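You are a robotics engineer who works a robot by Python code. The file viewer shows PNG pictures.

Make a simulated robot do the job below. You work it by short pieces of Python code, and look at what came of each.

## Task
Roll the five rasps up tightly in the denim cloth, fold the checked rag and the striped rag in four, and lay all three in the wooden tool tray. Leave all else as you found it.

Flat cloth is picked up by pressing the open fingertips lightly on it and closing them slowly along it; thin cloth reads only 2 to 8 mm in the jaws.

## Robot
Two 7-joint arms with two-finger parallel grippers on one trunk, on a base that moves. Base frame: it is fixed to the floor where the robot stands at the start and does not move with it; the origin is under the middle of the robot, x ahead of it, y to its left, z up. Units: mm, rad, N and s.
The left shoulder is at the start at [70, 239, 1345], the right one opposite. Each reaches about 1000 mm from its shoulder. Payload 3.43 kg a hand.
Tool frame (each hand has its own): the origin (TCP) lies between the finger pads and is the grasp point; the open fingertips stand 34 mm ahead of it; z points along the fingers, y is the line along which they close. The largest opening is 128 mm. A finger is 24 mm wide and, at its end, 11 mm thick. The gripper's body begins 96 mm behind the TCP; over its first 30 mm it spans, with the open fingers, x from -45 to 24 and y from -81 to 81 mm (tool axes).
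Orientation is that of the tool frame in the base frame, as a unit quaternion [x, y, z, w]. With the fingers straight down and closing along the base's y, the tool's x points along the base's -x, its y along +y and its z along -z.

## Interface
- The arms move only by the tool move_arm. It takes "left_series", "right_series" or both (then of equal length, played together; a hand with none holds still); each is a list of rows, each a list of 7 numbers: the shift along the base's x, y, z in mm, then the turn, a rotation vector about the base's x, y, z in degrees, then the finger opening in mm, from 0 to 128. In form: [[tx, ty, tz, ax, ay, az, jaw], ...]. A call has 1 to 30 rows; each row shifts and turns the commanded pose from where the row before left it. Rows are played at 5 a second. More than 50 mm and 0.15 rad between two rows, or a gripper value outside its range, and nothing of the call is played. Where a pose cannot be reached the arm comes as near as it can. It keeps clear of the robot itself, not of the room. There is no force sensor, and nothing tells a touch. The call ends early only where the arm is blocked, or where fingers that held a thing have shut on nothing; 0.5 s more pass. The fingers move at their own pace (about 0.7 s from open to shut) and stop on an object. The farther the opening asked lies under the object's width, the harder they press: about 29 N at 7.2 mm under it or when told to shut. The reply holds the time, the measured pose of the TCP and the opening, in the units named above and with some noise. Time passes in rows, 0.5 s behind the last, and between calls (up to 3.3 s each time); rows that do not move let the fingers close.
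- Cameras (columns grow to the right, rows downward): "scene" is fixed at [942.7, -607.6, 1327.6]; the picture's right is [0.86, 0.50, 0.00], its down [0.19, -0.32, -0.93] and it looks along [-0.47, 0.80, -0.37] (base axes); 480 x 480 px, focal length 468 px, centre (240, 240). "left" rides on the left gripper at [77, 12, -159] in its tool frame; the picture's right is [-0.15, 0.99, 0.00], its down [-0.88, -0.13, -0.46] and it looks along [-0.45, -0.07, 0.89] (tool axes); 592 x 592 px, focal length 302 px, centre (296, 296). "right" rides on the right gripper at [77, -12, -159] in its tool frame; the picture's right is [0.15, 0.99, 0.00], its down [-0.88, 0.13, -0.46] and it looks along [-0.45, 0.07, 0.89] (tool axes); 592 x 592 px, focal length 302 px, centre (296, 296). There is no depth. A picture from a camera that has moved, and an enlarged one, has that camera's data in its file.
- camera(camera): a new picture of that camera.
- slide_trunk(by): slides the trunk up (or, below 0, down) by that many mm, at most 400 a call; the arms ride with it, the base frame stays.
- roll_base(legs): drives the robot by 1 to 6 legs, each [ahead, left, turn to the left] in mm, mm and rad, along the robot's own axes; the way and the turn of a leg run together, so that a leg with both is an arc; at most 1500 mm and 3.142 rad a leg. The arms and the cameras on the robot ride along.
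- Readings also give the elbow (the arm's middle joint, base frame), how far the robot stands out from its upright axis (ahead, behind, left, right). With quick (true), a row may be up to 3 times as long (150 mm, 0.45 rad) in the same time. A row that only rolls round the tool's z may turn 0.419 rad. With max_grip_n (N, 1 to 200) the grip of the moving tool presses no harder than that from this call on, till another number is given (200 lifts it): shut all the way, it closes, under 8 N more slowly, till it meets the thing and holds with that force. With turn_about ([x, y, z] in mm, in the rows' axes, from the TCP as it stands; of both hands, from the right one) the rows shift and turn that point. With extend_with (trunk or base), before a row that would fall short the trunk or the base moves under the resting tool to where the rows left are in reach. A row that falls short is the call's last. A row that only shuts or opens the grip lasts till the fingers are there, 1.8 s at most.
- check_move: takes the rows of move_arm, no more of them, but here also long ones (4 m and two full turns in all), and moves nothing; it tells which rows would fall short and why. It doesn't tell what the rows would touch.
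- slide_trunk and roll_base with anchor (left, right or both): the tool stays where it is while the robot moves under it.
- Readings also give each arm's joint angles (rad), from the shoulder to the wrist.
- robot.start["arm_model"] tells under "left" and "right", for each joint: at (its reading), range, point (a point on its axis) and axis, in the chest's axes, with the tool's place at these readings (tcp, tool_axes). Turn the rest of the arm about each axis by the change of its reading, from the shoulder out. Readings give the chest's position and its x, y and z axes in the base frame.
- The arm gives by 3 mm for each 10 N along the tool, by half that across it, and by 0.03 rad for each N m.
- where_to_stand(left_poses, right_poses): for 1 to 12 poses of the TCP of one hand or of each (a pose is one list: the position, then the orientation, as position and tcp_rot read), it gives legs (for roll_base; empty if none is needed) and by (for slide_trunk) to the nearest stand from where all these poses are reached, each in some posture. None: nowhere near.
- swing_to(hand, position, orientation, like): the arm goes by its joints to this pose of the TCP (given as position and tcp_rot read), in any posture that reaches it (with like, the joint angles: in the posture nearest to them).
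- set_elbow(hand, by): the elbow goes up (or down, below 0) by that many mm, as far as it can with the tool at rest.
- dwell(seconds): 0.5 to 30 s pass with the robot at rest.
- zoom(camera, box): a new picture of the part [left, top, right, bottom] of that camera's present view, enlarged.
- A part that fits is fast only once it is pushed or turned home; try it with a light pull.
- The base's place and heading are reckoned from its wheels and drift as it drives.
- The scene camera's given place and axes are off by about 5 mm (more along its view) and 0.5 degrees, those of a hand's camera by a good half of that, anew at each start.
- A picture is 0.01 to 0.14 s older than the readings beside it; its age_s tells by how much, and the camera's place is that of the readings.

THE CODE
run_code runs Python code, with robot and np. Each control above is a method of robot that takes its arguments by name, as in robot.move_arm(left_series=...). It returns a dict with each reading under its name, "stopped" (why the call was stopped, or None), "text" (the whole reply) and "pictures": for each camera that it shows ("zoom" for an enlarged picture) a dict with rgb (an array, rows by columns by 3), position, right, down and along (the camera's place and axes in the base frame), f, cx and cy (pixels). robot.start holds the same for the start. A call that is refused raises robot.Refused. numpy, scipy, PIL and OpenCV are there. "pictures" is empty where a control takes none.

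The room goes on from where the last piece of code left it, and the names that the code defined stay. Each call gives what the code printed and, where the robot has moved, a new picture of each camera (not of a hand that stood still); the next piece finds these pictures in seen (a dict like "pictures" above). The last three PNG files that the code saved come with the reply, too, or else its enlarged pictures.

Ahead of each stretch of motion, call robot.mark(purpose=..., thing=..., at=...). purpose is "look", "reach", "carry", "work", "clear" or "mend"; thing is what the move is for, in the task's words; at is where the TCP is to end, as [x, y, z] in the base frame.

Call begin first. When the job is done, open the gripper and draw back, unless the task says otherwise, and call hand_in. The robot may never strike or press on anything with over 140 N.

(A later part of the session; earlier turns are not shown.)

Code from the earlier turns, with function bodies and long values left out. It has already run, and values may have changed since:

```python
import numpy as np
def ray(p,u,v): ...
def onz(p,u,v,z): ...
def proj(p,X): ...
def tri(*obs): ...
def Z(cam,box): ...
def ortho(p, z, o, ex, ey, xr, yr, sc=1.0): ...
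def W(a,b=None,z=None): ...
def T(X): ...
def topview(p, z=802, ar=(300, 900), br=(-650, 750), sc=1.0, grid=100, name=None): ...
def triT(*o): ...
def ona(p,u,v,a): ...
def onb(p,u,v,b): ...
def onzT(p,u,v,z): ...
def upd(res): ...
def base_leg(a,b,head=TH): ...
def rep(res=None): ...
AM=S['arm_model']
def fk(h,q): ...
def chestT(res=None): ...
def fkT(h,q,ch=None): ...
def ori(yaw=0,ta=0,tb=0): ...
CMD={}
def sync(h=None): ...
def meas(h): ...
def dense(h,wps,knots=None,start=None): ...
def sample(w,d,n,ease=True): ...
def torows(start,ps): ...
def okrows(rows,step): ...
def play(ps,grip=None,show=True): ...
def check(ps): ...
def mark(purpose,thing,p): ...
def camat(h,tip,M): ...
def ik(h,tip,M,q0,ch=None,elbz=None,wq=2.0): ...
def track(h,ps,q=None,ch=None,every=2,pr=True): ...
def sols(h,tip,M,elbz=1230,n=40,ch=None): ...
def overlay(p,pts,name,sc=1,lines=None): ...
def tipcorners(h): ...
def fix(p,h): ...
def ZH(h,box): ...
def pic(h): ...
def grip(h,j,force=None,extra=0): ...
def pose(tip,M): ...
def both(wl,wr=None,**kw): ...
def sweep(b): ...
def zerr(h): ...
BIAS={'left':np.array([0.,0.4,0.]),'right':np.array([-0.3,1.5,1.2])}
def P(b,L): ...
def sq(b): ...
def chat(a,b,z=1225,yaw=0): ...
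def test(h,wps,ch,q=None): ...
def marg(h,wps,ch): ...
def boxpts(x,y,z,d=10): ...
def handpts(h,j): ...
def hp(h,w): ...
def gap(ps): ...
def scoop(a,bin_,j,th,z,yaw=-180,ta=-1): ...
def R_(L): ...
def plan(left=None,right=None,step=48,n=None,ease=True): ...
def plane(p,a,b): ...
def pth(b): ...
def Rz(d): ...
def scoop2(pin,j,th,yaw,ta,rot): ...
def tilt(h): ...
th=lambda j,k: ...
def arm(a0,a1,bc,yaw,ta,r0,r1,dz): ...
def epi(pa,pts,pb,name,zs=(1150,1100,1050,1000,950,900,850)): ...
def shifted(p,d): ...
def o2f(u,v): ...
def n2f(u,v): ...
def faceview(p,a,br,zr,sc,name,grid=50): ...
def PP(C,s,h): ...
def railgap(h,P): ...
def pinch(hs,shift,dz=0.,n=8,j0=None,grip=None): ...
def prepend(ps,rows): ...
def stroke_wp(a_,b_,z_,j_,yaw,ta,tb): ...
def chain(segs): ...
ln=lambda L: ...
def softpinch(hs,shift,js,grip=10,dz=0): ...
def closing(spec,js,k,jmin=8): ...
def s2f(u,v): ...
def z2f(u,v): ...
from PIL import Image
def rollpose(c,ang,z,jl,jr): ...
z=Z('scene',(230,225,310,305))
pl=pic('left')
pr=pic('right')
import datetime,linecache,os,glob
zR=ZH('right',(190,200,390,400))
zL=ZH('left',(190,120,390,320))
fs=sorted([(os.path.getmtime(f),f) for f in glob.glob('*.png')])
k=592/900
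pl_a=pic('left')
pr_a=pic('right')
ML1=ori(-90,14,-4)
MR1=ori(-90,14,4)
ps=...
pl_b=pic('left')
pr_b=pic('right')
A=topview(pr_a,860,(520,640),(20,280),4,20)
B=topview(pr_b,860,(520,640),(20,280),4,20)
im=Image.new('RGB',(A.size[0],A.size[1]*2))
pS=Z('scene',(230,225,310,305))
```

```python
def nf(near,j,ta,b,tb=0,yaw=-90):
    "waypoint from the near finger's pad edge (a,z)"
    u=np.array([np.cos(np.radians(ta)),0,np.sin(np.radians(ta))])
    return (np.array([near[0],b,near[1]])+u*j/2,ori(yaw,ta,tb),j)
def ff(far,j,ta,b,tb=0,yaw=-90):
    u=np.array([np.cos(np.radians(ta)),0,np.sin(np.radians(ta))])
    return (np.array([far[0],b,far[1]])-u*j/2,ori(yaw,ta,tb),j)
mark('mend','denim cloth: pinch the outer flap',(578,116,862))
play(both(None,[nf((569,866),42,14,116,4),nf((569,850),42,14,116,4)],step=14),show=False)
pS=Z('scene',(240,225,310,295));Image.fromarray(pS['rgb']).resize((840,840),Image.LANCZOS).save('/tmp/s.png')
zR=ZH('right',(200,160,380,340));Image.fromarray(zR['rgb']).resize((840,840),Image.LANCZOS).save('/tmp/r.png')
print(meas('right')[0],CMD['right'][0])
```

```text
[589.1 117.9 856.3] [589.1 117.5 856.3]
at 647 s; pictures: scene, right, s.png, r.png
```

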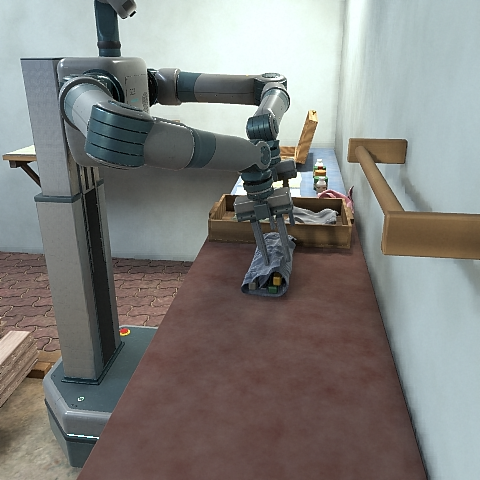

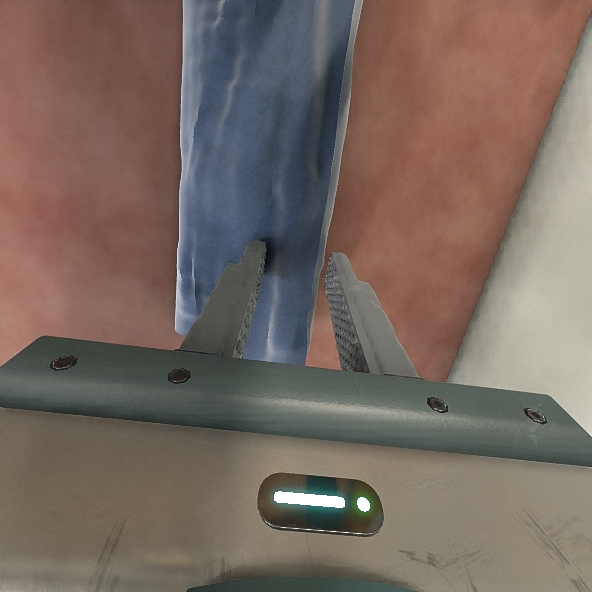

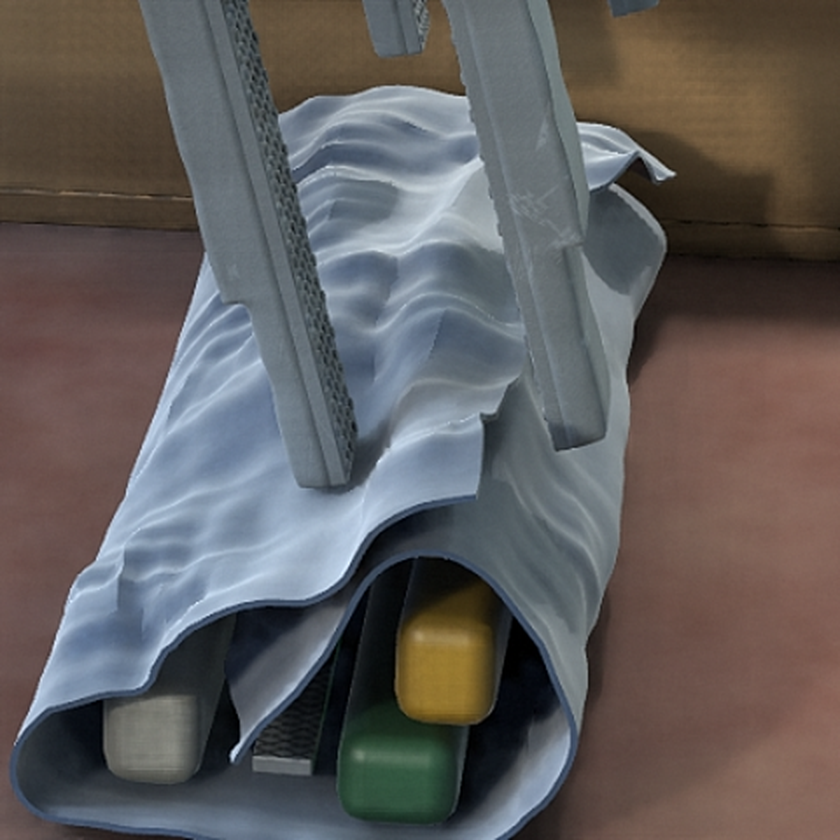

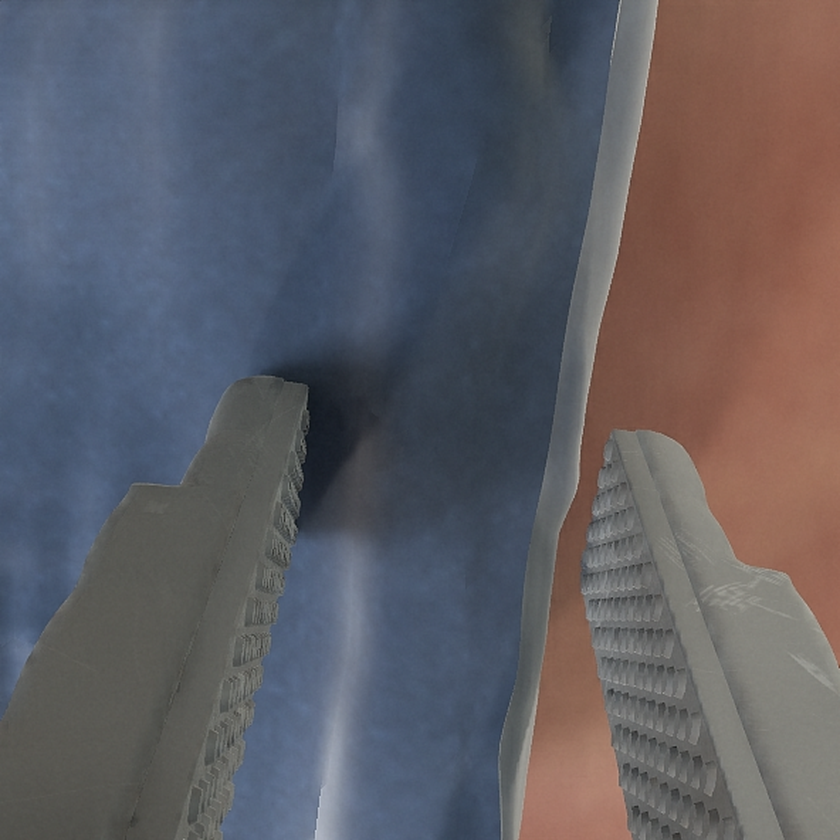

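```python
rows=[]
for near,j,ta in [((569,850),36,16),((570,850.5),30,19),((571,851.5),24,21),((572,853),18,22),((573,854.5),12,22),((574,856),6,22),((575,857),0,22),((575,857),0,22)]:
    p,M,_=nf(near,j,ta,116,4);rows.append([p+BIAS['right'],M,float(j)])
res=play({'right':rows})
res=play(both(None,[((570,116,872),ori(-90,22,4),0),((556,116,886),ori(-90,22,4),0)],step=12))
pS=Z('scene',(235,215,315,295));Image.fromarray(pS['rgb']).resize((880,880),Image.LANCZOS).save('/tmp/s.png')
zR=ZH('right',(200,130,400,330));Image.fromarray(zR['rgb']).resize((840,840),Image.LANCZOS).save('/tmp/r.png')
```

```text
t 648.8 rows 8
right tip [575.4 117.5 859.1] err [0.7 0.  0.9] rot err 0.3 jaw 10.3 elb [ 300.1 -176.9 1201. ] q [1.48, 1.16, -1.83, 2.23, -2.17, 1.11, -0.32]
t 649.9 rows 4
right tip [556.1 117.3 886.9] err [ 0.4 -0.2 -0.3] rot err 0.2 jaw 4.2 elb [ 285.8 -185.1 1210. ] q [1.52, 1.2, -1.8, 2.31, -2.13, 1.17, -0.31]
at 650 s; pictures: scene, right, s.png, r.png
```

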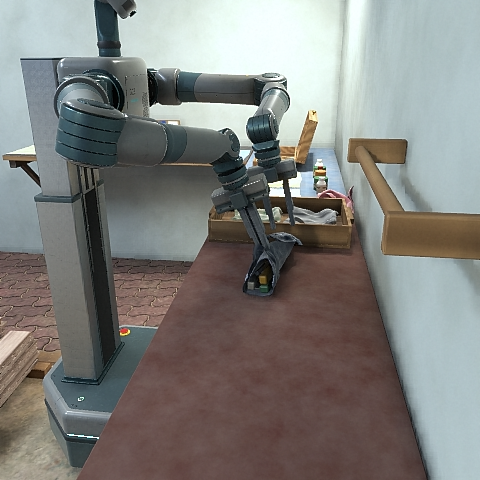

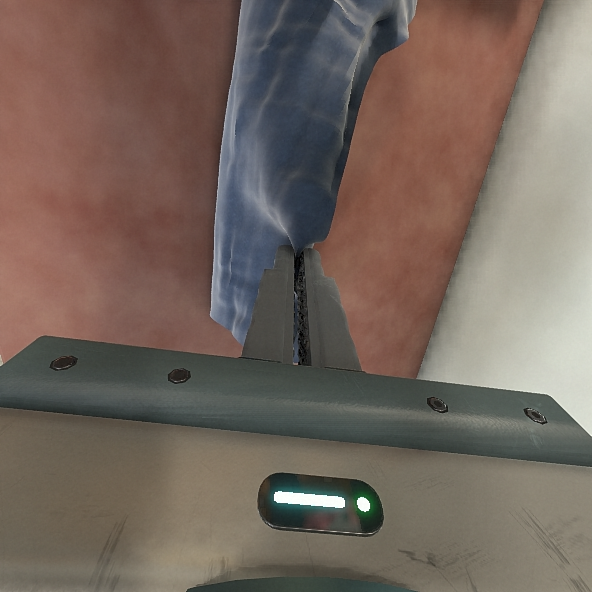

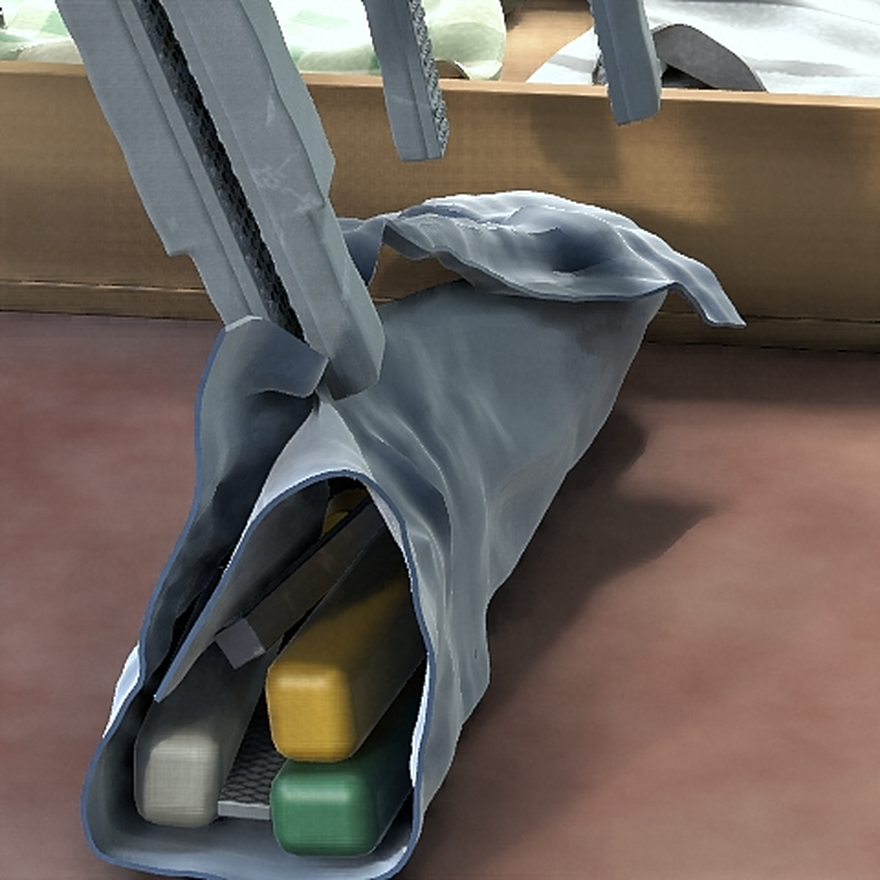

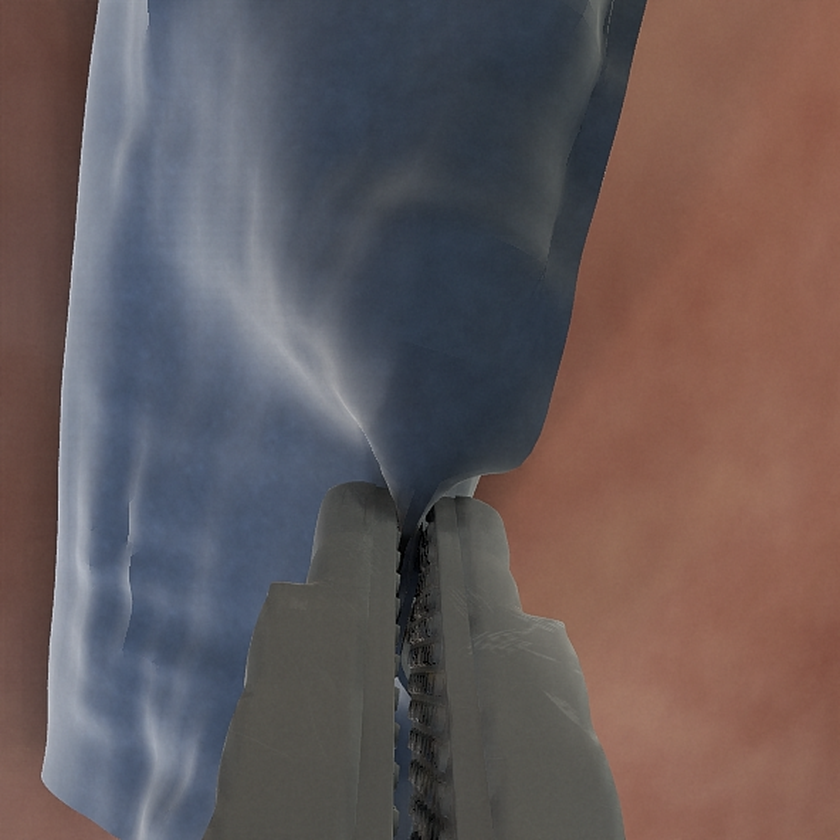

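```python
pl_c=pic('left');pr_c=pic('right')
zL=ZH('left',(150,150,390,390));Image.fromarray(zL['rgb']).resize((900,900),Image.LANCZOS).save('/tmp/l.png')
A=topview(pl_c,850,(500,660),(160,360),4,20);B=topview(pr_c,850,(500,660),(160,360),4,20)
im=Image.new('RGB',(A.size[0],A.size[1]*2));im.paste(A,(0,0));im.paste(B,(0,A.size[1]));im.save('/tmp/f.png')
print(T(pl_c['position']),T(pr_c['position']))
```

```text
[ 553.7  380.9 1071.6] [ 473.   178.5 1067.6]
at 650 s; pictures: l.png, f.png
```

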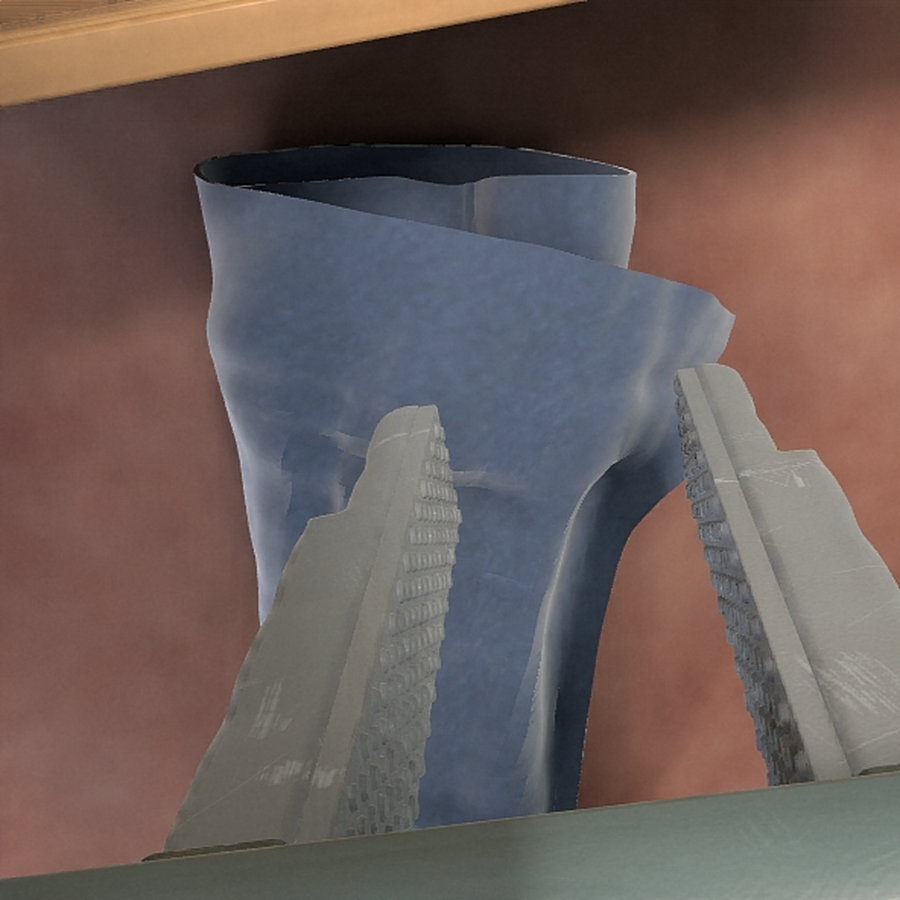

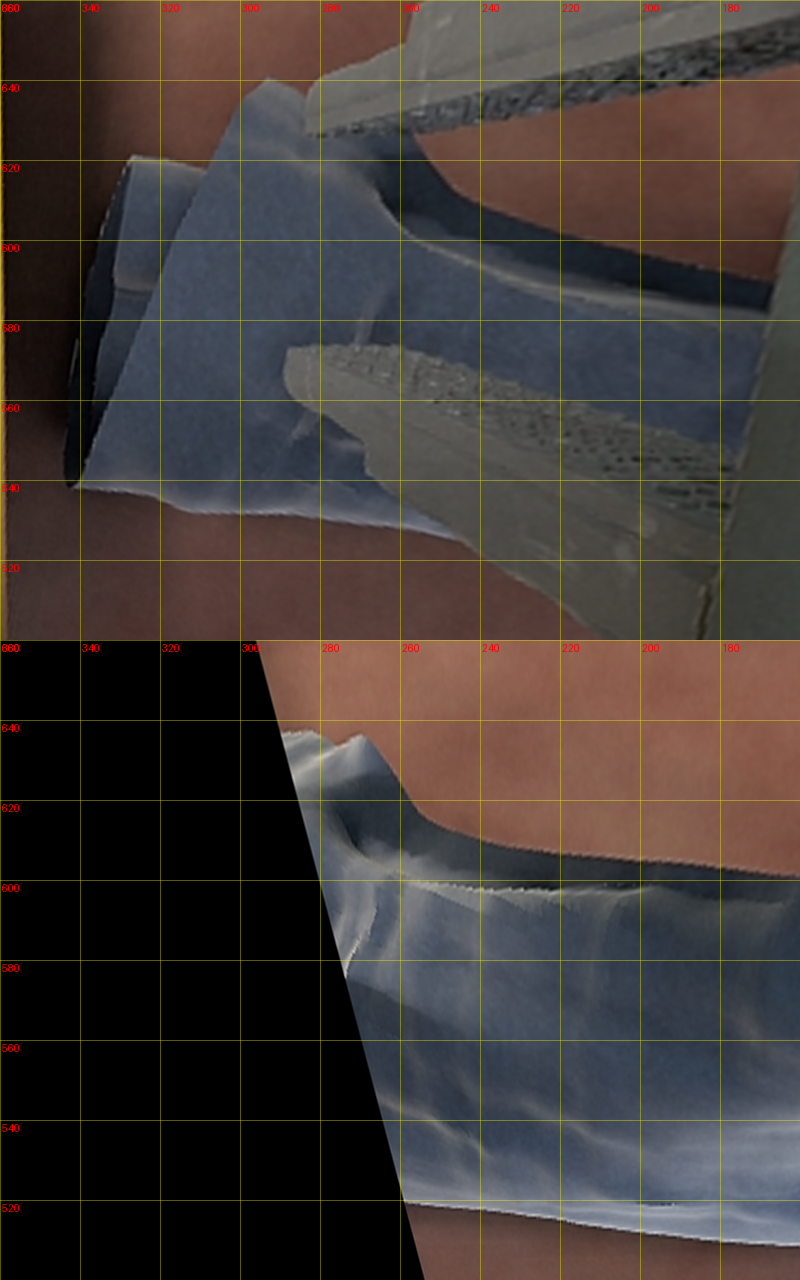

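```python
mark('mend','denim cloth: pinch the outer flap',(596,254,852))
wl=[((600,268,880),ori(-90,-6,-4),48),nf((579,866),48,-20,254,-4),nf((578,855),48,-20,254,-4)]
ps=both(wl,None,step=20);print(gap(ps))
play(ps,show=False)
pS=Z('scene',(245,215,315,285));Image.fromarray(pS['rgb']).resize((840,840),Image.LANCZOS).save('/tmp/s.png')
zL=ZH('left',(200,160,380,340));Image.fromarray(zL['rgb']).resize((840,840),Image.LANCZOS).save('/tmp/l.png')
zR=ZH('right',(270,0,470,200));Image.fromarray(zR['rgb']).resize((840,840),Image.LANCZOS).save('/tmp/r.png')
print(meas('left')[0],CMD['left'][0])
```

```text
[47, 53, 54, 64, 79, 93, 98]
[600.9 254.6 846. ] [600.6 254.4 846.8]
at 652 s; pictures: scene, left, s.png, l.png, r.png
```

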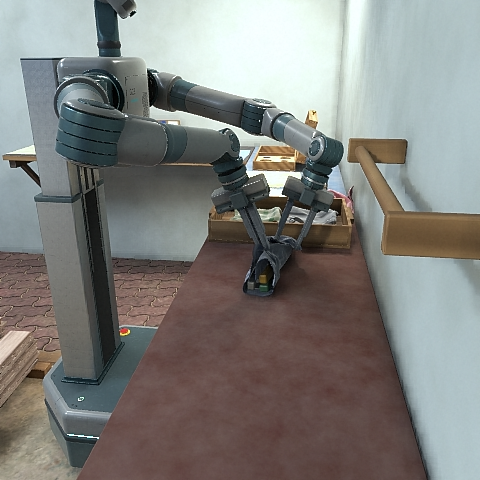

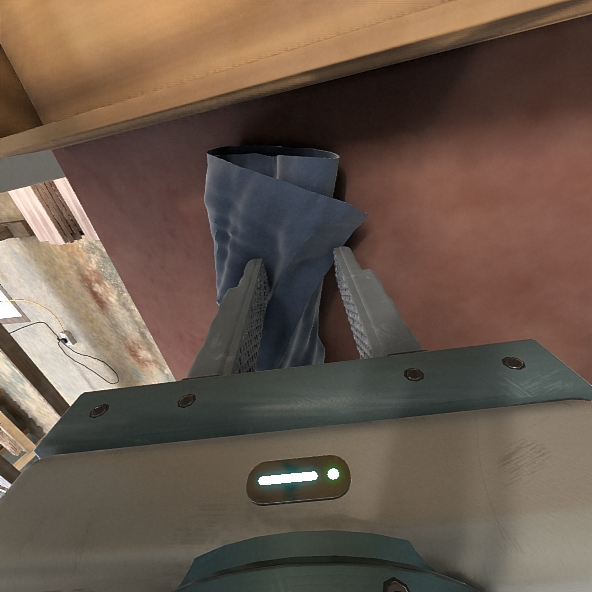

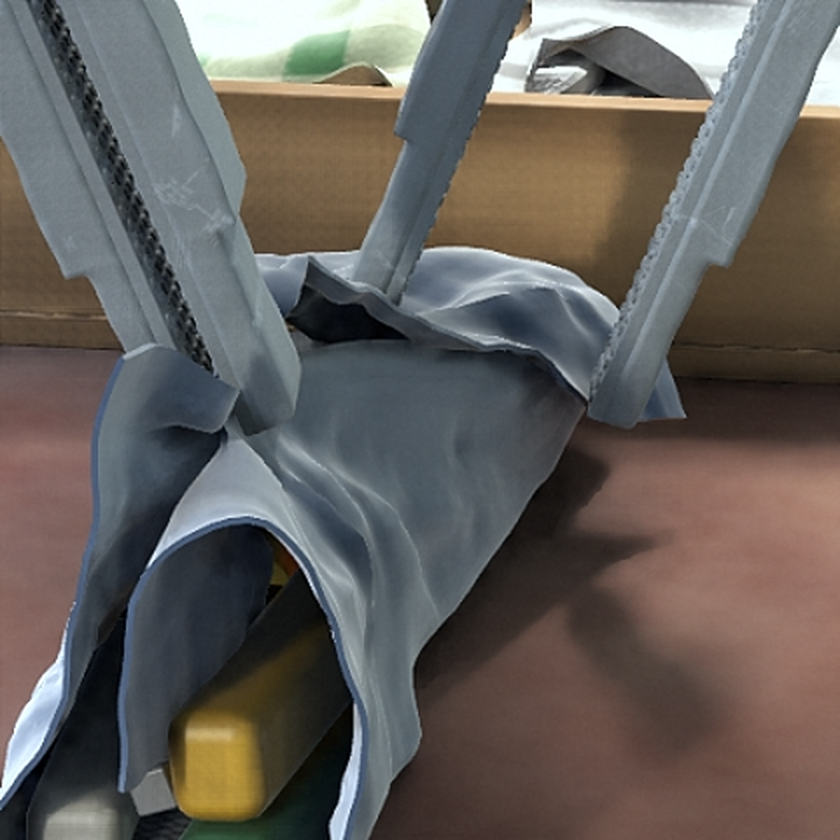

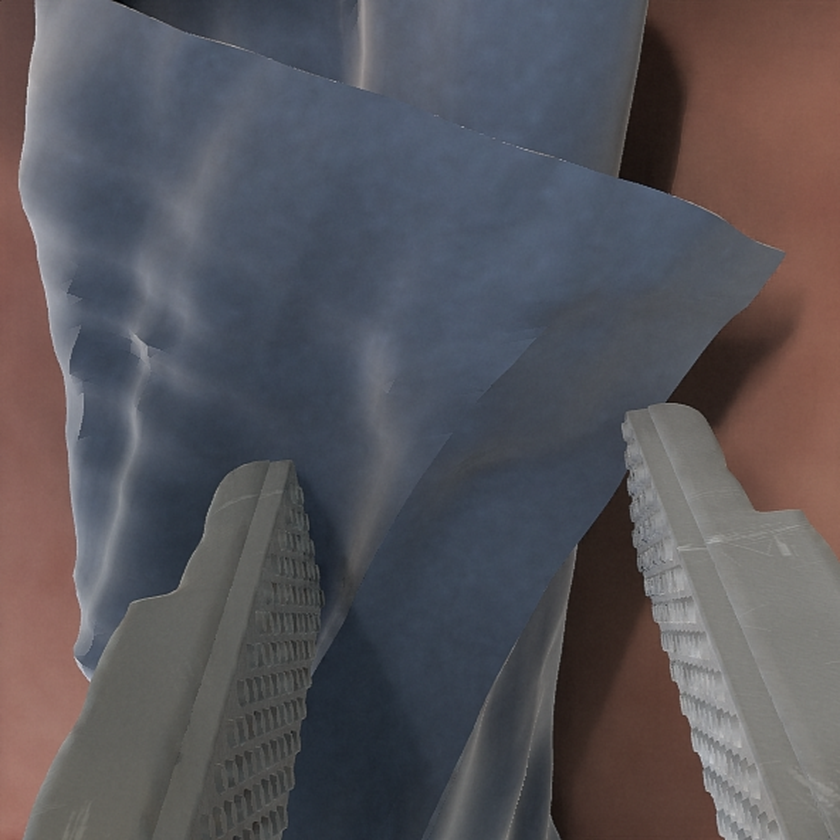

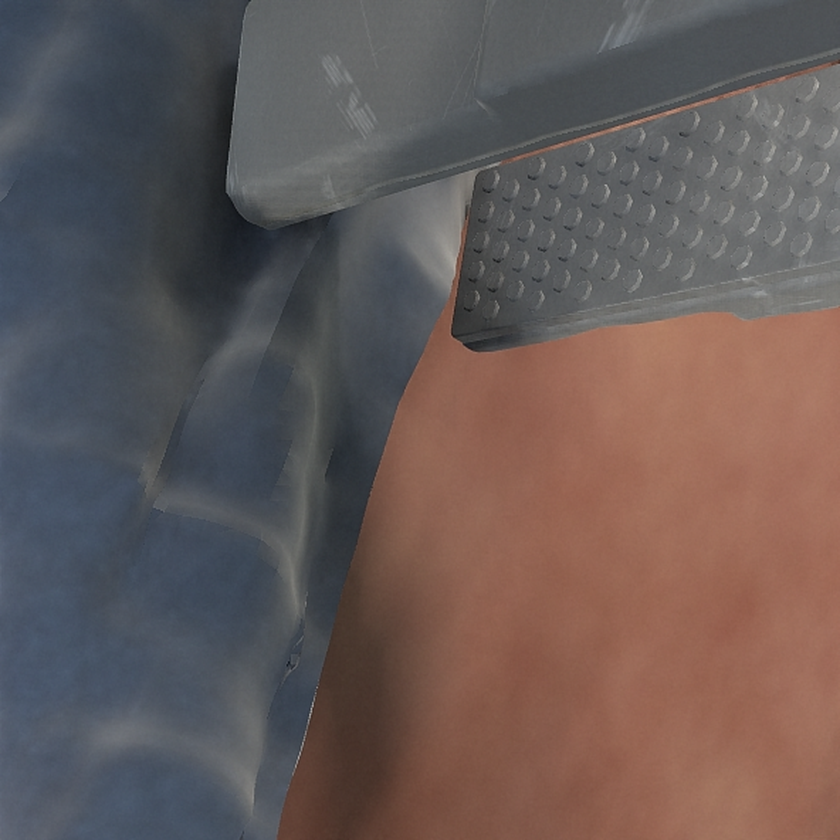

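```python
rows=[]
for near,j,ta in [((578,852.5),46,-22),((579,851),38,-22),((580,850),31,-21),((582,849),24,-20),((584,848.5),17,-19),((586,848.5),11,-18),((588,848.5),5,-17),((589,848.5),0,-17),((589,848.5),0,-17)]:
    p,M,_=nf(near,j,ta,254,-4);rows.append([p+BIAS['left'],M,float(j)])
res=play({'left':rows})
ps=both([((584,262,866),ori(-90,-10,-4),0),((570,276,884),ori(-90,0,-4),0)],None,step=14);print(gap(ps))
res=play(ps)
pS=Z('scene',(235,210,315,290));Image.fromarray(pS['rgb']).resize((880,880),Image.LANCZOS).save('/tmp/s.png')
zL=ZH('left',(180,120,400,340));Image.fromarray(zL['rgb']).resize((840,840),Image.LANCZOS).save('/tmp/l.png')
```

```text
t 654.7 rows 9
left tip [589.1 254.8 848.5] err [ 0.1  0.4 -0. ] rot err 0.2 jaw 6.5 elb [ 496.9  566.6 1157. ] q [1.41, -0.2, -1.65, 0.95, 1.77, -1.5, -0.47]
[74, 64, 53, 46, 47, 49]
t 656.4 rows 6
left tip [569.1 275.7 883.8] err [-0.9 -0.7 -0.2] rot err 0.4 jaw 2.7 elb [ 514.5  629.6 1207. ] q [1.53, -0.05, -1.72, 1.48, 1.54, -1.34, -0.05]
at 656 s; pictures: scene, left, s.png, l.png
```

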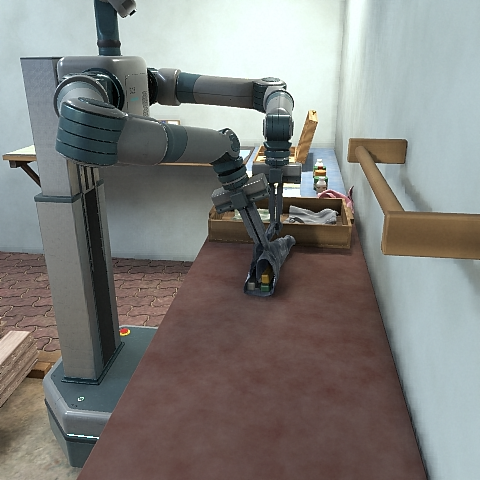

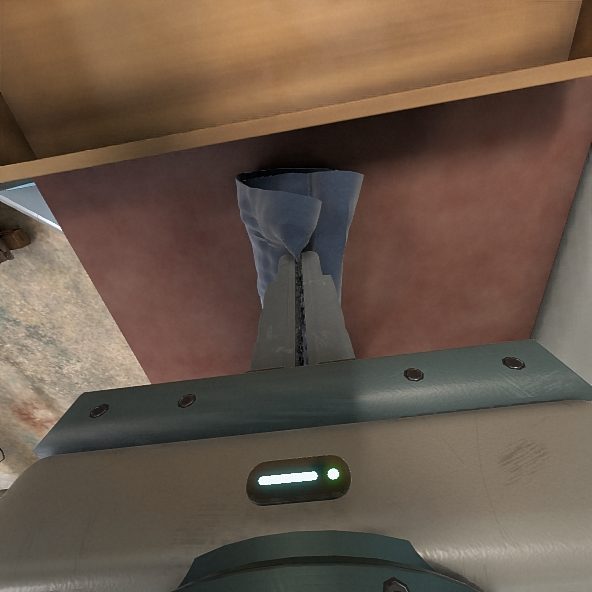

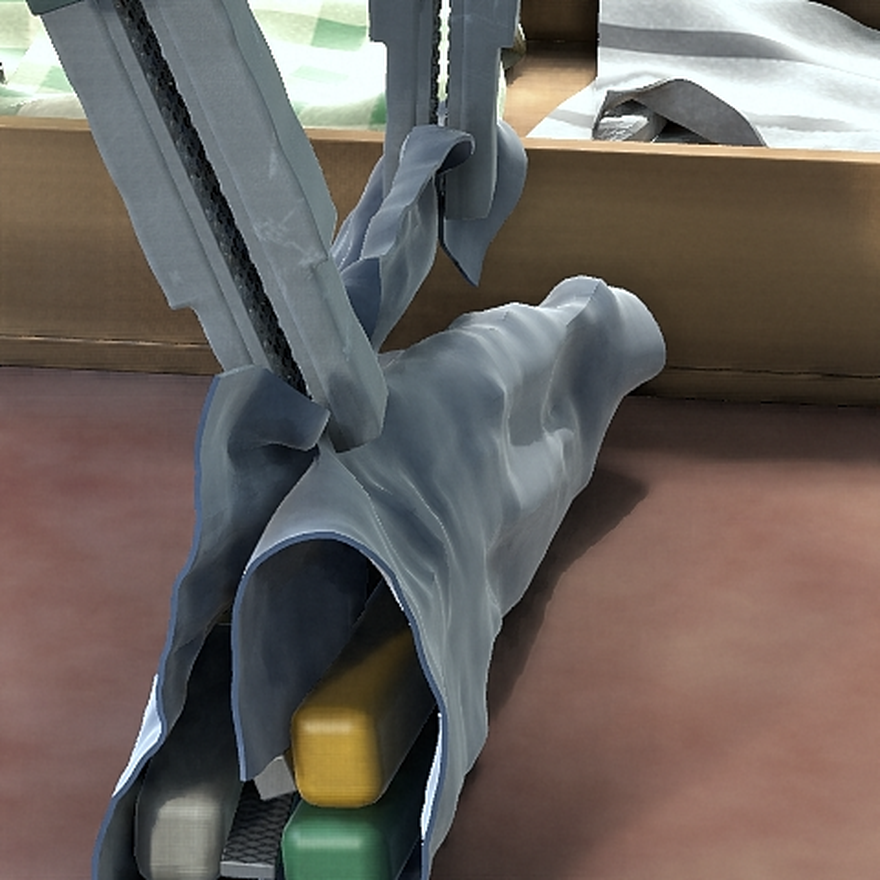

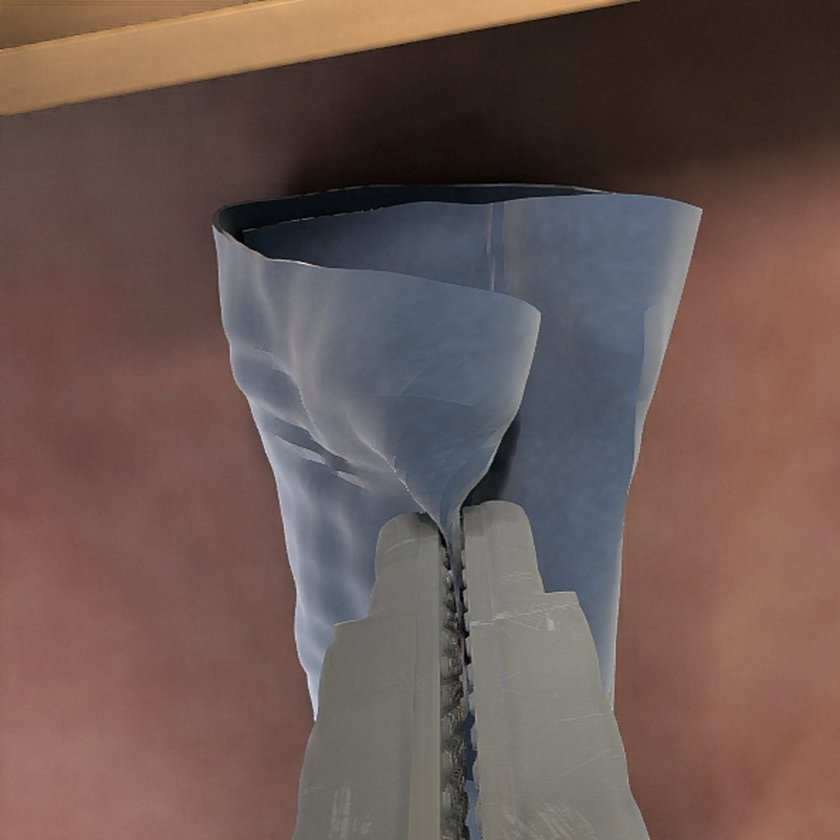

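```python
mark('mend','denim cloth: open the outer flap',(410,190,825))
ps=both([((550,282,888),ori(-90,10,-4),0),((532,286,882),ori(-90,20,-4),0)],[((545,114,877),ori(-90,24,4),0),((536,112,863),ori(-90,26,4),0)],step=14);print(gap(ps))
play(ps,show=False)
p,M,j=CMD['right'];up_=-M[:,2]
res=play({'right':[[p,M,13.],[p+up_*5,M,13.],[p+up_*10,M,13.],[p+up_*10,M,0.],[p+up_*10,M,0.]]})
pS=Z('scene',(225,215,305,295));Image.fromarray(pS['rgb']).resize((880,880),Image.LANCZOS).save('/tmp/s.png')
```

```text
[47, 43, 39, 38, 38, 39]
t 664.8 rows 5
right tip [531.1 112.6 873.3] err [-0.3 -0.3  0.2] rot err 0.1 jaw 8.0 elb [ 261.9 -195.7 1200. ] q [1.47, 1.25, -1.84, 2.41, -2.31, 1.15, -0.21]
at 665 s; pictures: scene, right, left, s.png
```

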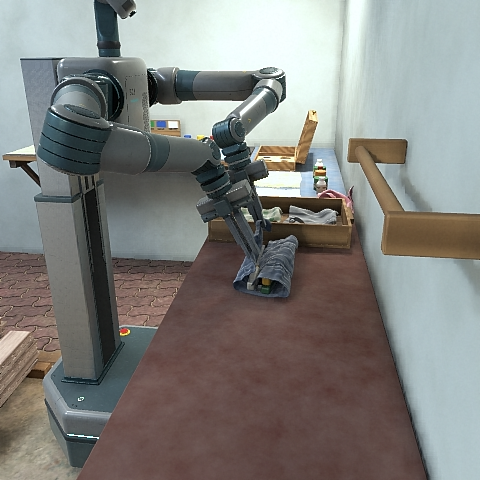

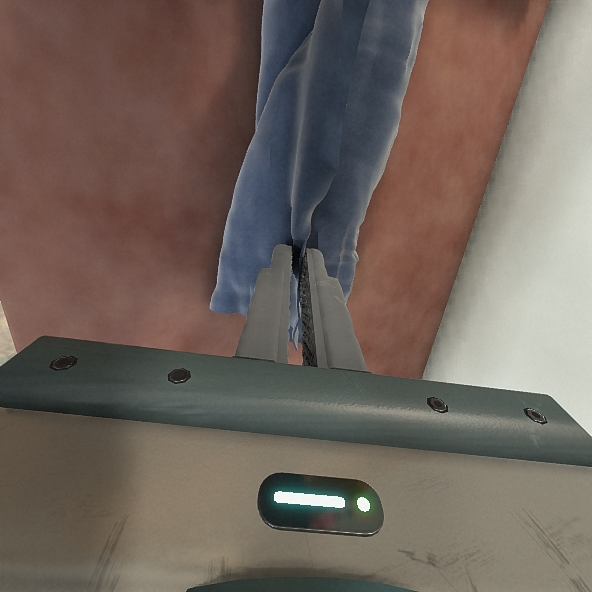

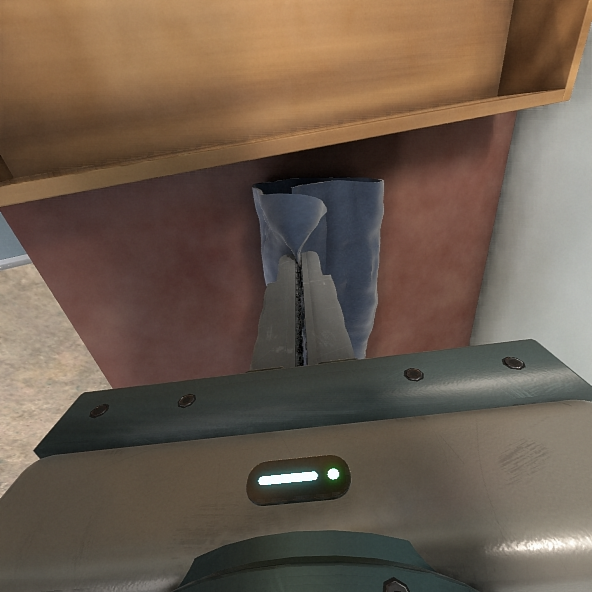

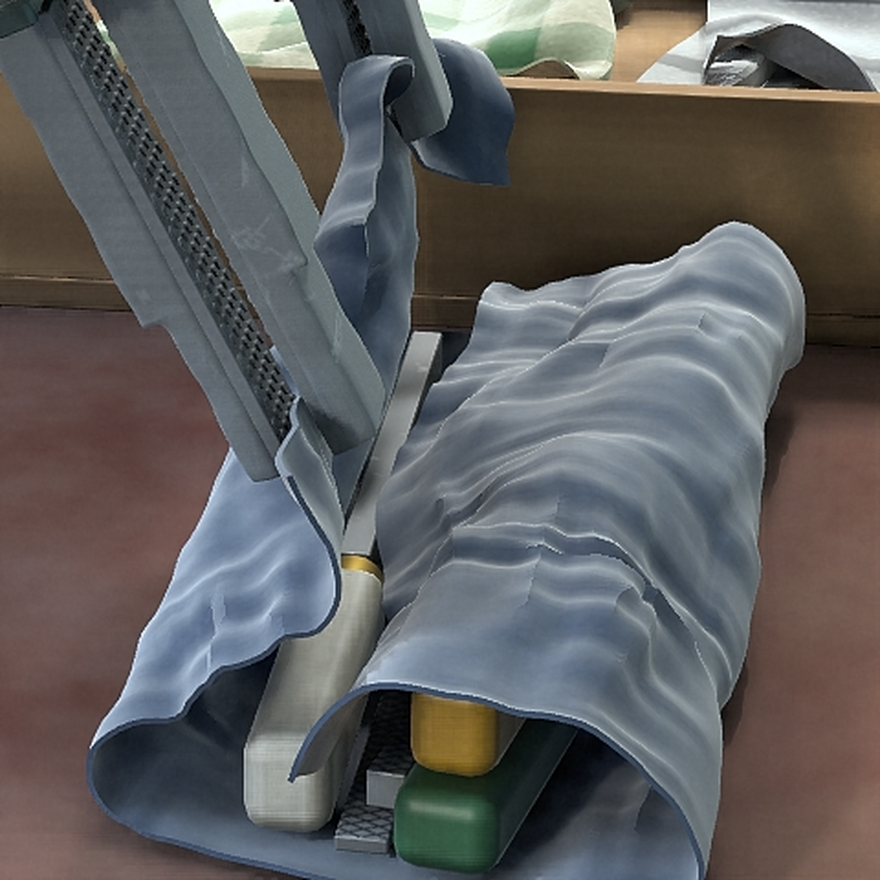

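```python
def Pw(b,L,tb,j=0): return [((a,b,z),ori(-90,t,tb),j) for a,z,t in L]
wl=[((492,288,876),ori(-90,20,-4),0),((452,290,852),ori(-90,20,-4),0),((425,292,824),ori(-90,20,-4),0)]
wr=[((492,110,872),ori(-90,20,4),0),((450,110,850),ori(-90,18,4),0),((420,110,824),ori(-90,16,4),0)]
ps=both(wl,wr,step=22);print(gap(ps));check(ps)
ch=chestT()
test('left',[(w[0],w[1]) for w in wl],ch);test('right',[(w[0],w[1]) for w in wr],ch)
print(AM['right']['range'])
```

```text
[40, 41, 41, 42, 43, 44, 45, 45]
8 rows: right hand would fall short: row 6 (row 6: joint 4 at its end (1 is at the shoulder); short by 8.0 mm and 0.0 rad; the last pose is in reach with the trunk moved by 50.0 mm; with extend_with the robot looks for a place from which the rows are in reach)
l (492, 288, 876) e 0.0 marg 0.31 [1.6, -0.09, -1.87, 1.94, 1.14, -1.39, 0.55] elb [ 512.  609. 1229.] wr [ 400.  306. 1129.]
l (452, 290, 852) e 0.0 marg 0.27 [1.55, -0.13, -1.91, 2.01, 1.08, -1.43, 0.67] elb [ 509.  593. 1208.] wr [ 360.  308. 1105.]
l (425, 292, 824) e 0.0 marg 0.24 [1.5, -0.16, -1.96, 2.04, 1.01, -1.45, 0.75] elb [ 505.  580. 1184.] wr [ 333.  310. 1077.]
r (492, 110, 872) e 0.0 marg 0.08 [1.49, 1.27, -1.85, 2.44, -2.18, 1.19, -0.25] elb [ 255. -203. 1202.] wr [ 400.   92. 1125.]
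r (450, 110, 850) e 3.3 marg 0.02 [1.44, 1.31, -1.89, 2.49, -2.25, 1.19, -0.22] elb [ 240. -209. 1195.] wr [ 370.   91. 1106.]
r (420, 110, 824) e 10.0 marg 0.02 [1.4, 1.31, -1.95, 2.49, -2.3, 1.15, -0.2] elb [ 235. -210. 1187.] wr [ 356.   87. 1080.]
[[-1.15192, 2.96706], [-0.40143, 2.56563], [-2.56563, 2.56563], [0.03491, 2.51327], [-2.86234, 2.86234], [-2.00713, 2.00713], [-3.00197, 3.00197]]
at 665 s; pictures: scene
```

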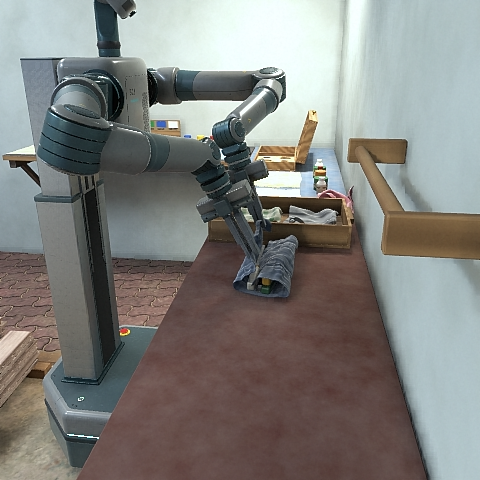

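```python
res=upd(robot.slide_trunk(by=80,anchor='both'));print(res['stopped']);sync();rep()
for h in CMD: CMD[h][2]=0.
ps=both(wl,wr,step=22);check(ps)
res=play(ps)
pS=Z('scene',(195,215,305,325));Image.fromarray(pS['rgb']).resize((880,880),Image.LANCZOS).save('/tmp/s.png')
```

```text
None
t 666.5 stopped None
left T [519.7 289.  914. ] jaw 2.7 x [-0.0, 1.0, -0.07] z [0.34, -0.07, -0.94] elb [ 509.8  613.2 1259. ] q [1.49, -0.1, -1.96, 1.79, 1.03, -1.29, 0.47]
right T [516.1 110.  903.3] jaw 8.0 x [0.0, 1.0, 0.07] z [0.44, 0.06, -0.9] elb [ 276.9 -185.7 1247. ] q [1.31, 1.2, -1.91, 2.31, -2.53, 1.05, -0.12]
base [ 20.  439.6] 0.017 chest z 1304.4
8 rows: every row is in reach
t 668.5 rows 8
left tip [425.2 292.2 824. ] err [ 0.2 -0.2 -0. ] rot err 0.3 jaw 2.7 elb [ 493.6  582.  1201. ] q [1.35, -0.18, -2.07, 1.94, 0.86, -1.41, 0.74]
right tip [420.1 112.4 826. ] err [0.4 0.9 0.8] rot err 0.2 jaw 8.0 elb [ 248.4 -194.4 1231. ] q [1.17, 1.24, -1.96, 2.41, -2.56, 1.08, -0.1]
at 669 s; pictures: scene, right, left, s.png
```

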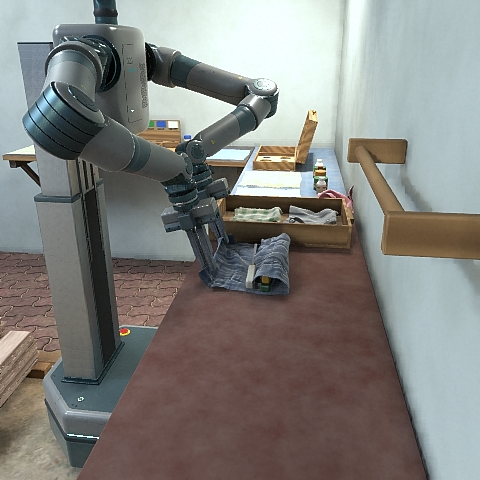

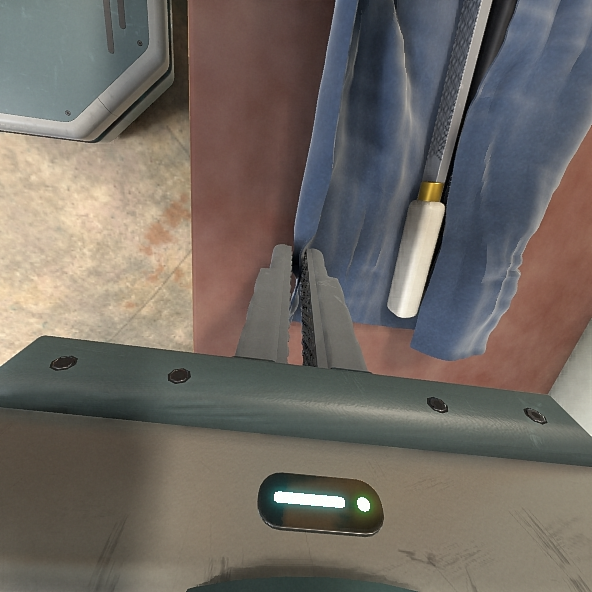

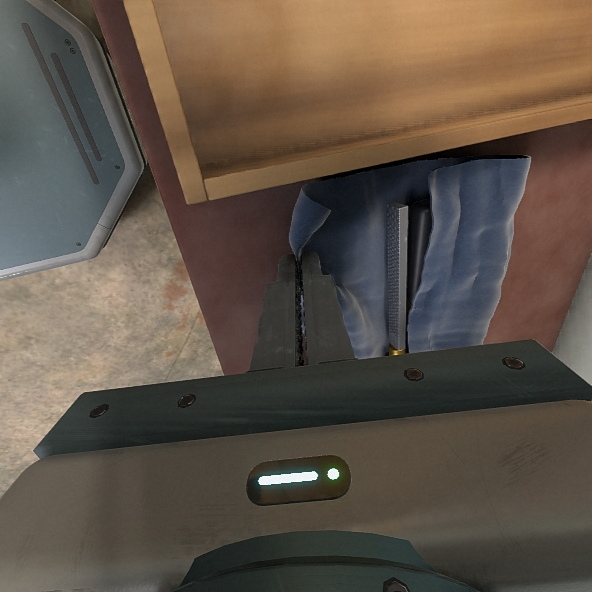

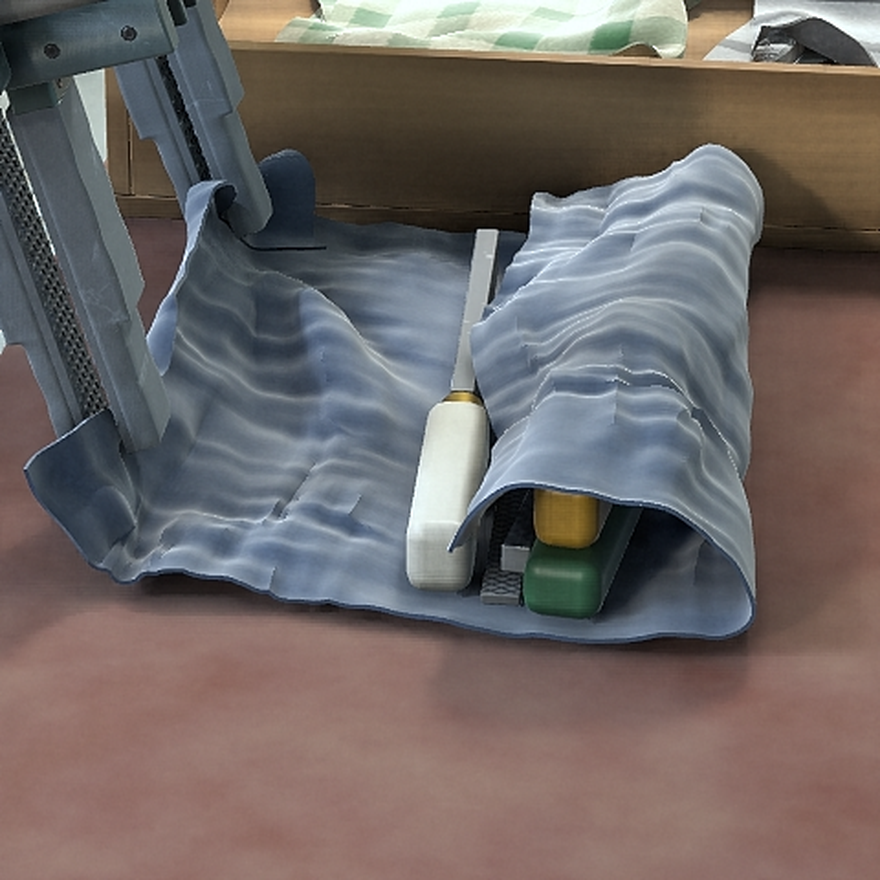

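```python
mark('mend','white rasp: take it to slide it into the inner turn',(536,70,812))
p,M,j=CMD['right']
wr=[((412,108,820),ori(-90,14,4),26),((404,104,846),ori(-90,10,2),30),((450,92,876),ori(-90,4,0),32),((530,78,872),ori(-90,0,0),34)]
ps=both(None,wr,step=26);ps=prepend(ps,{'right':[[p,M,24.]]});print(gap(ps));check(ps)
res=play(ps)
pr_d=pic('right');pl_d=pic('left')
topview(pr_d,818,(380,660),(0,340),3,20,'/tmp/r.png')
topview(pl_d,818,(380,660),(100,360),3,20,'/tmp/l.png')
pS=Z('scene',(235,245,300,310));Image.fromarray(pS['rgb']).resize((880,880),Image.LANCZOS).save('/tmp/s.png')
print(T(pr_d['position']))
```

```text
[45, 47, 46, 46, 49, 55, 66, 79, 92, 101, 110, 115]
12 rows: every row is in reach
t 671.6 rows 12
right tip [529.8  80.5 873.7] err [0.1 1.  0.5] rot err 0.3 jaw 33.4 elb [ 325.  -161.3 1271. ] q [1.46, 1.08, -1.89, 2.0, -1.81, 1.21, -0.58]
[ 518.4  154.  1067.8]
at 672 s; pictures: scene, right, r.png, l.png, s.png
```

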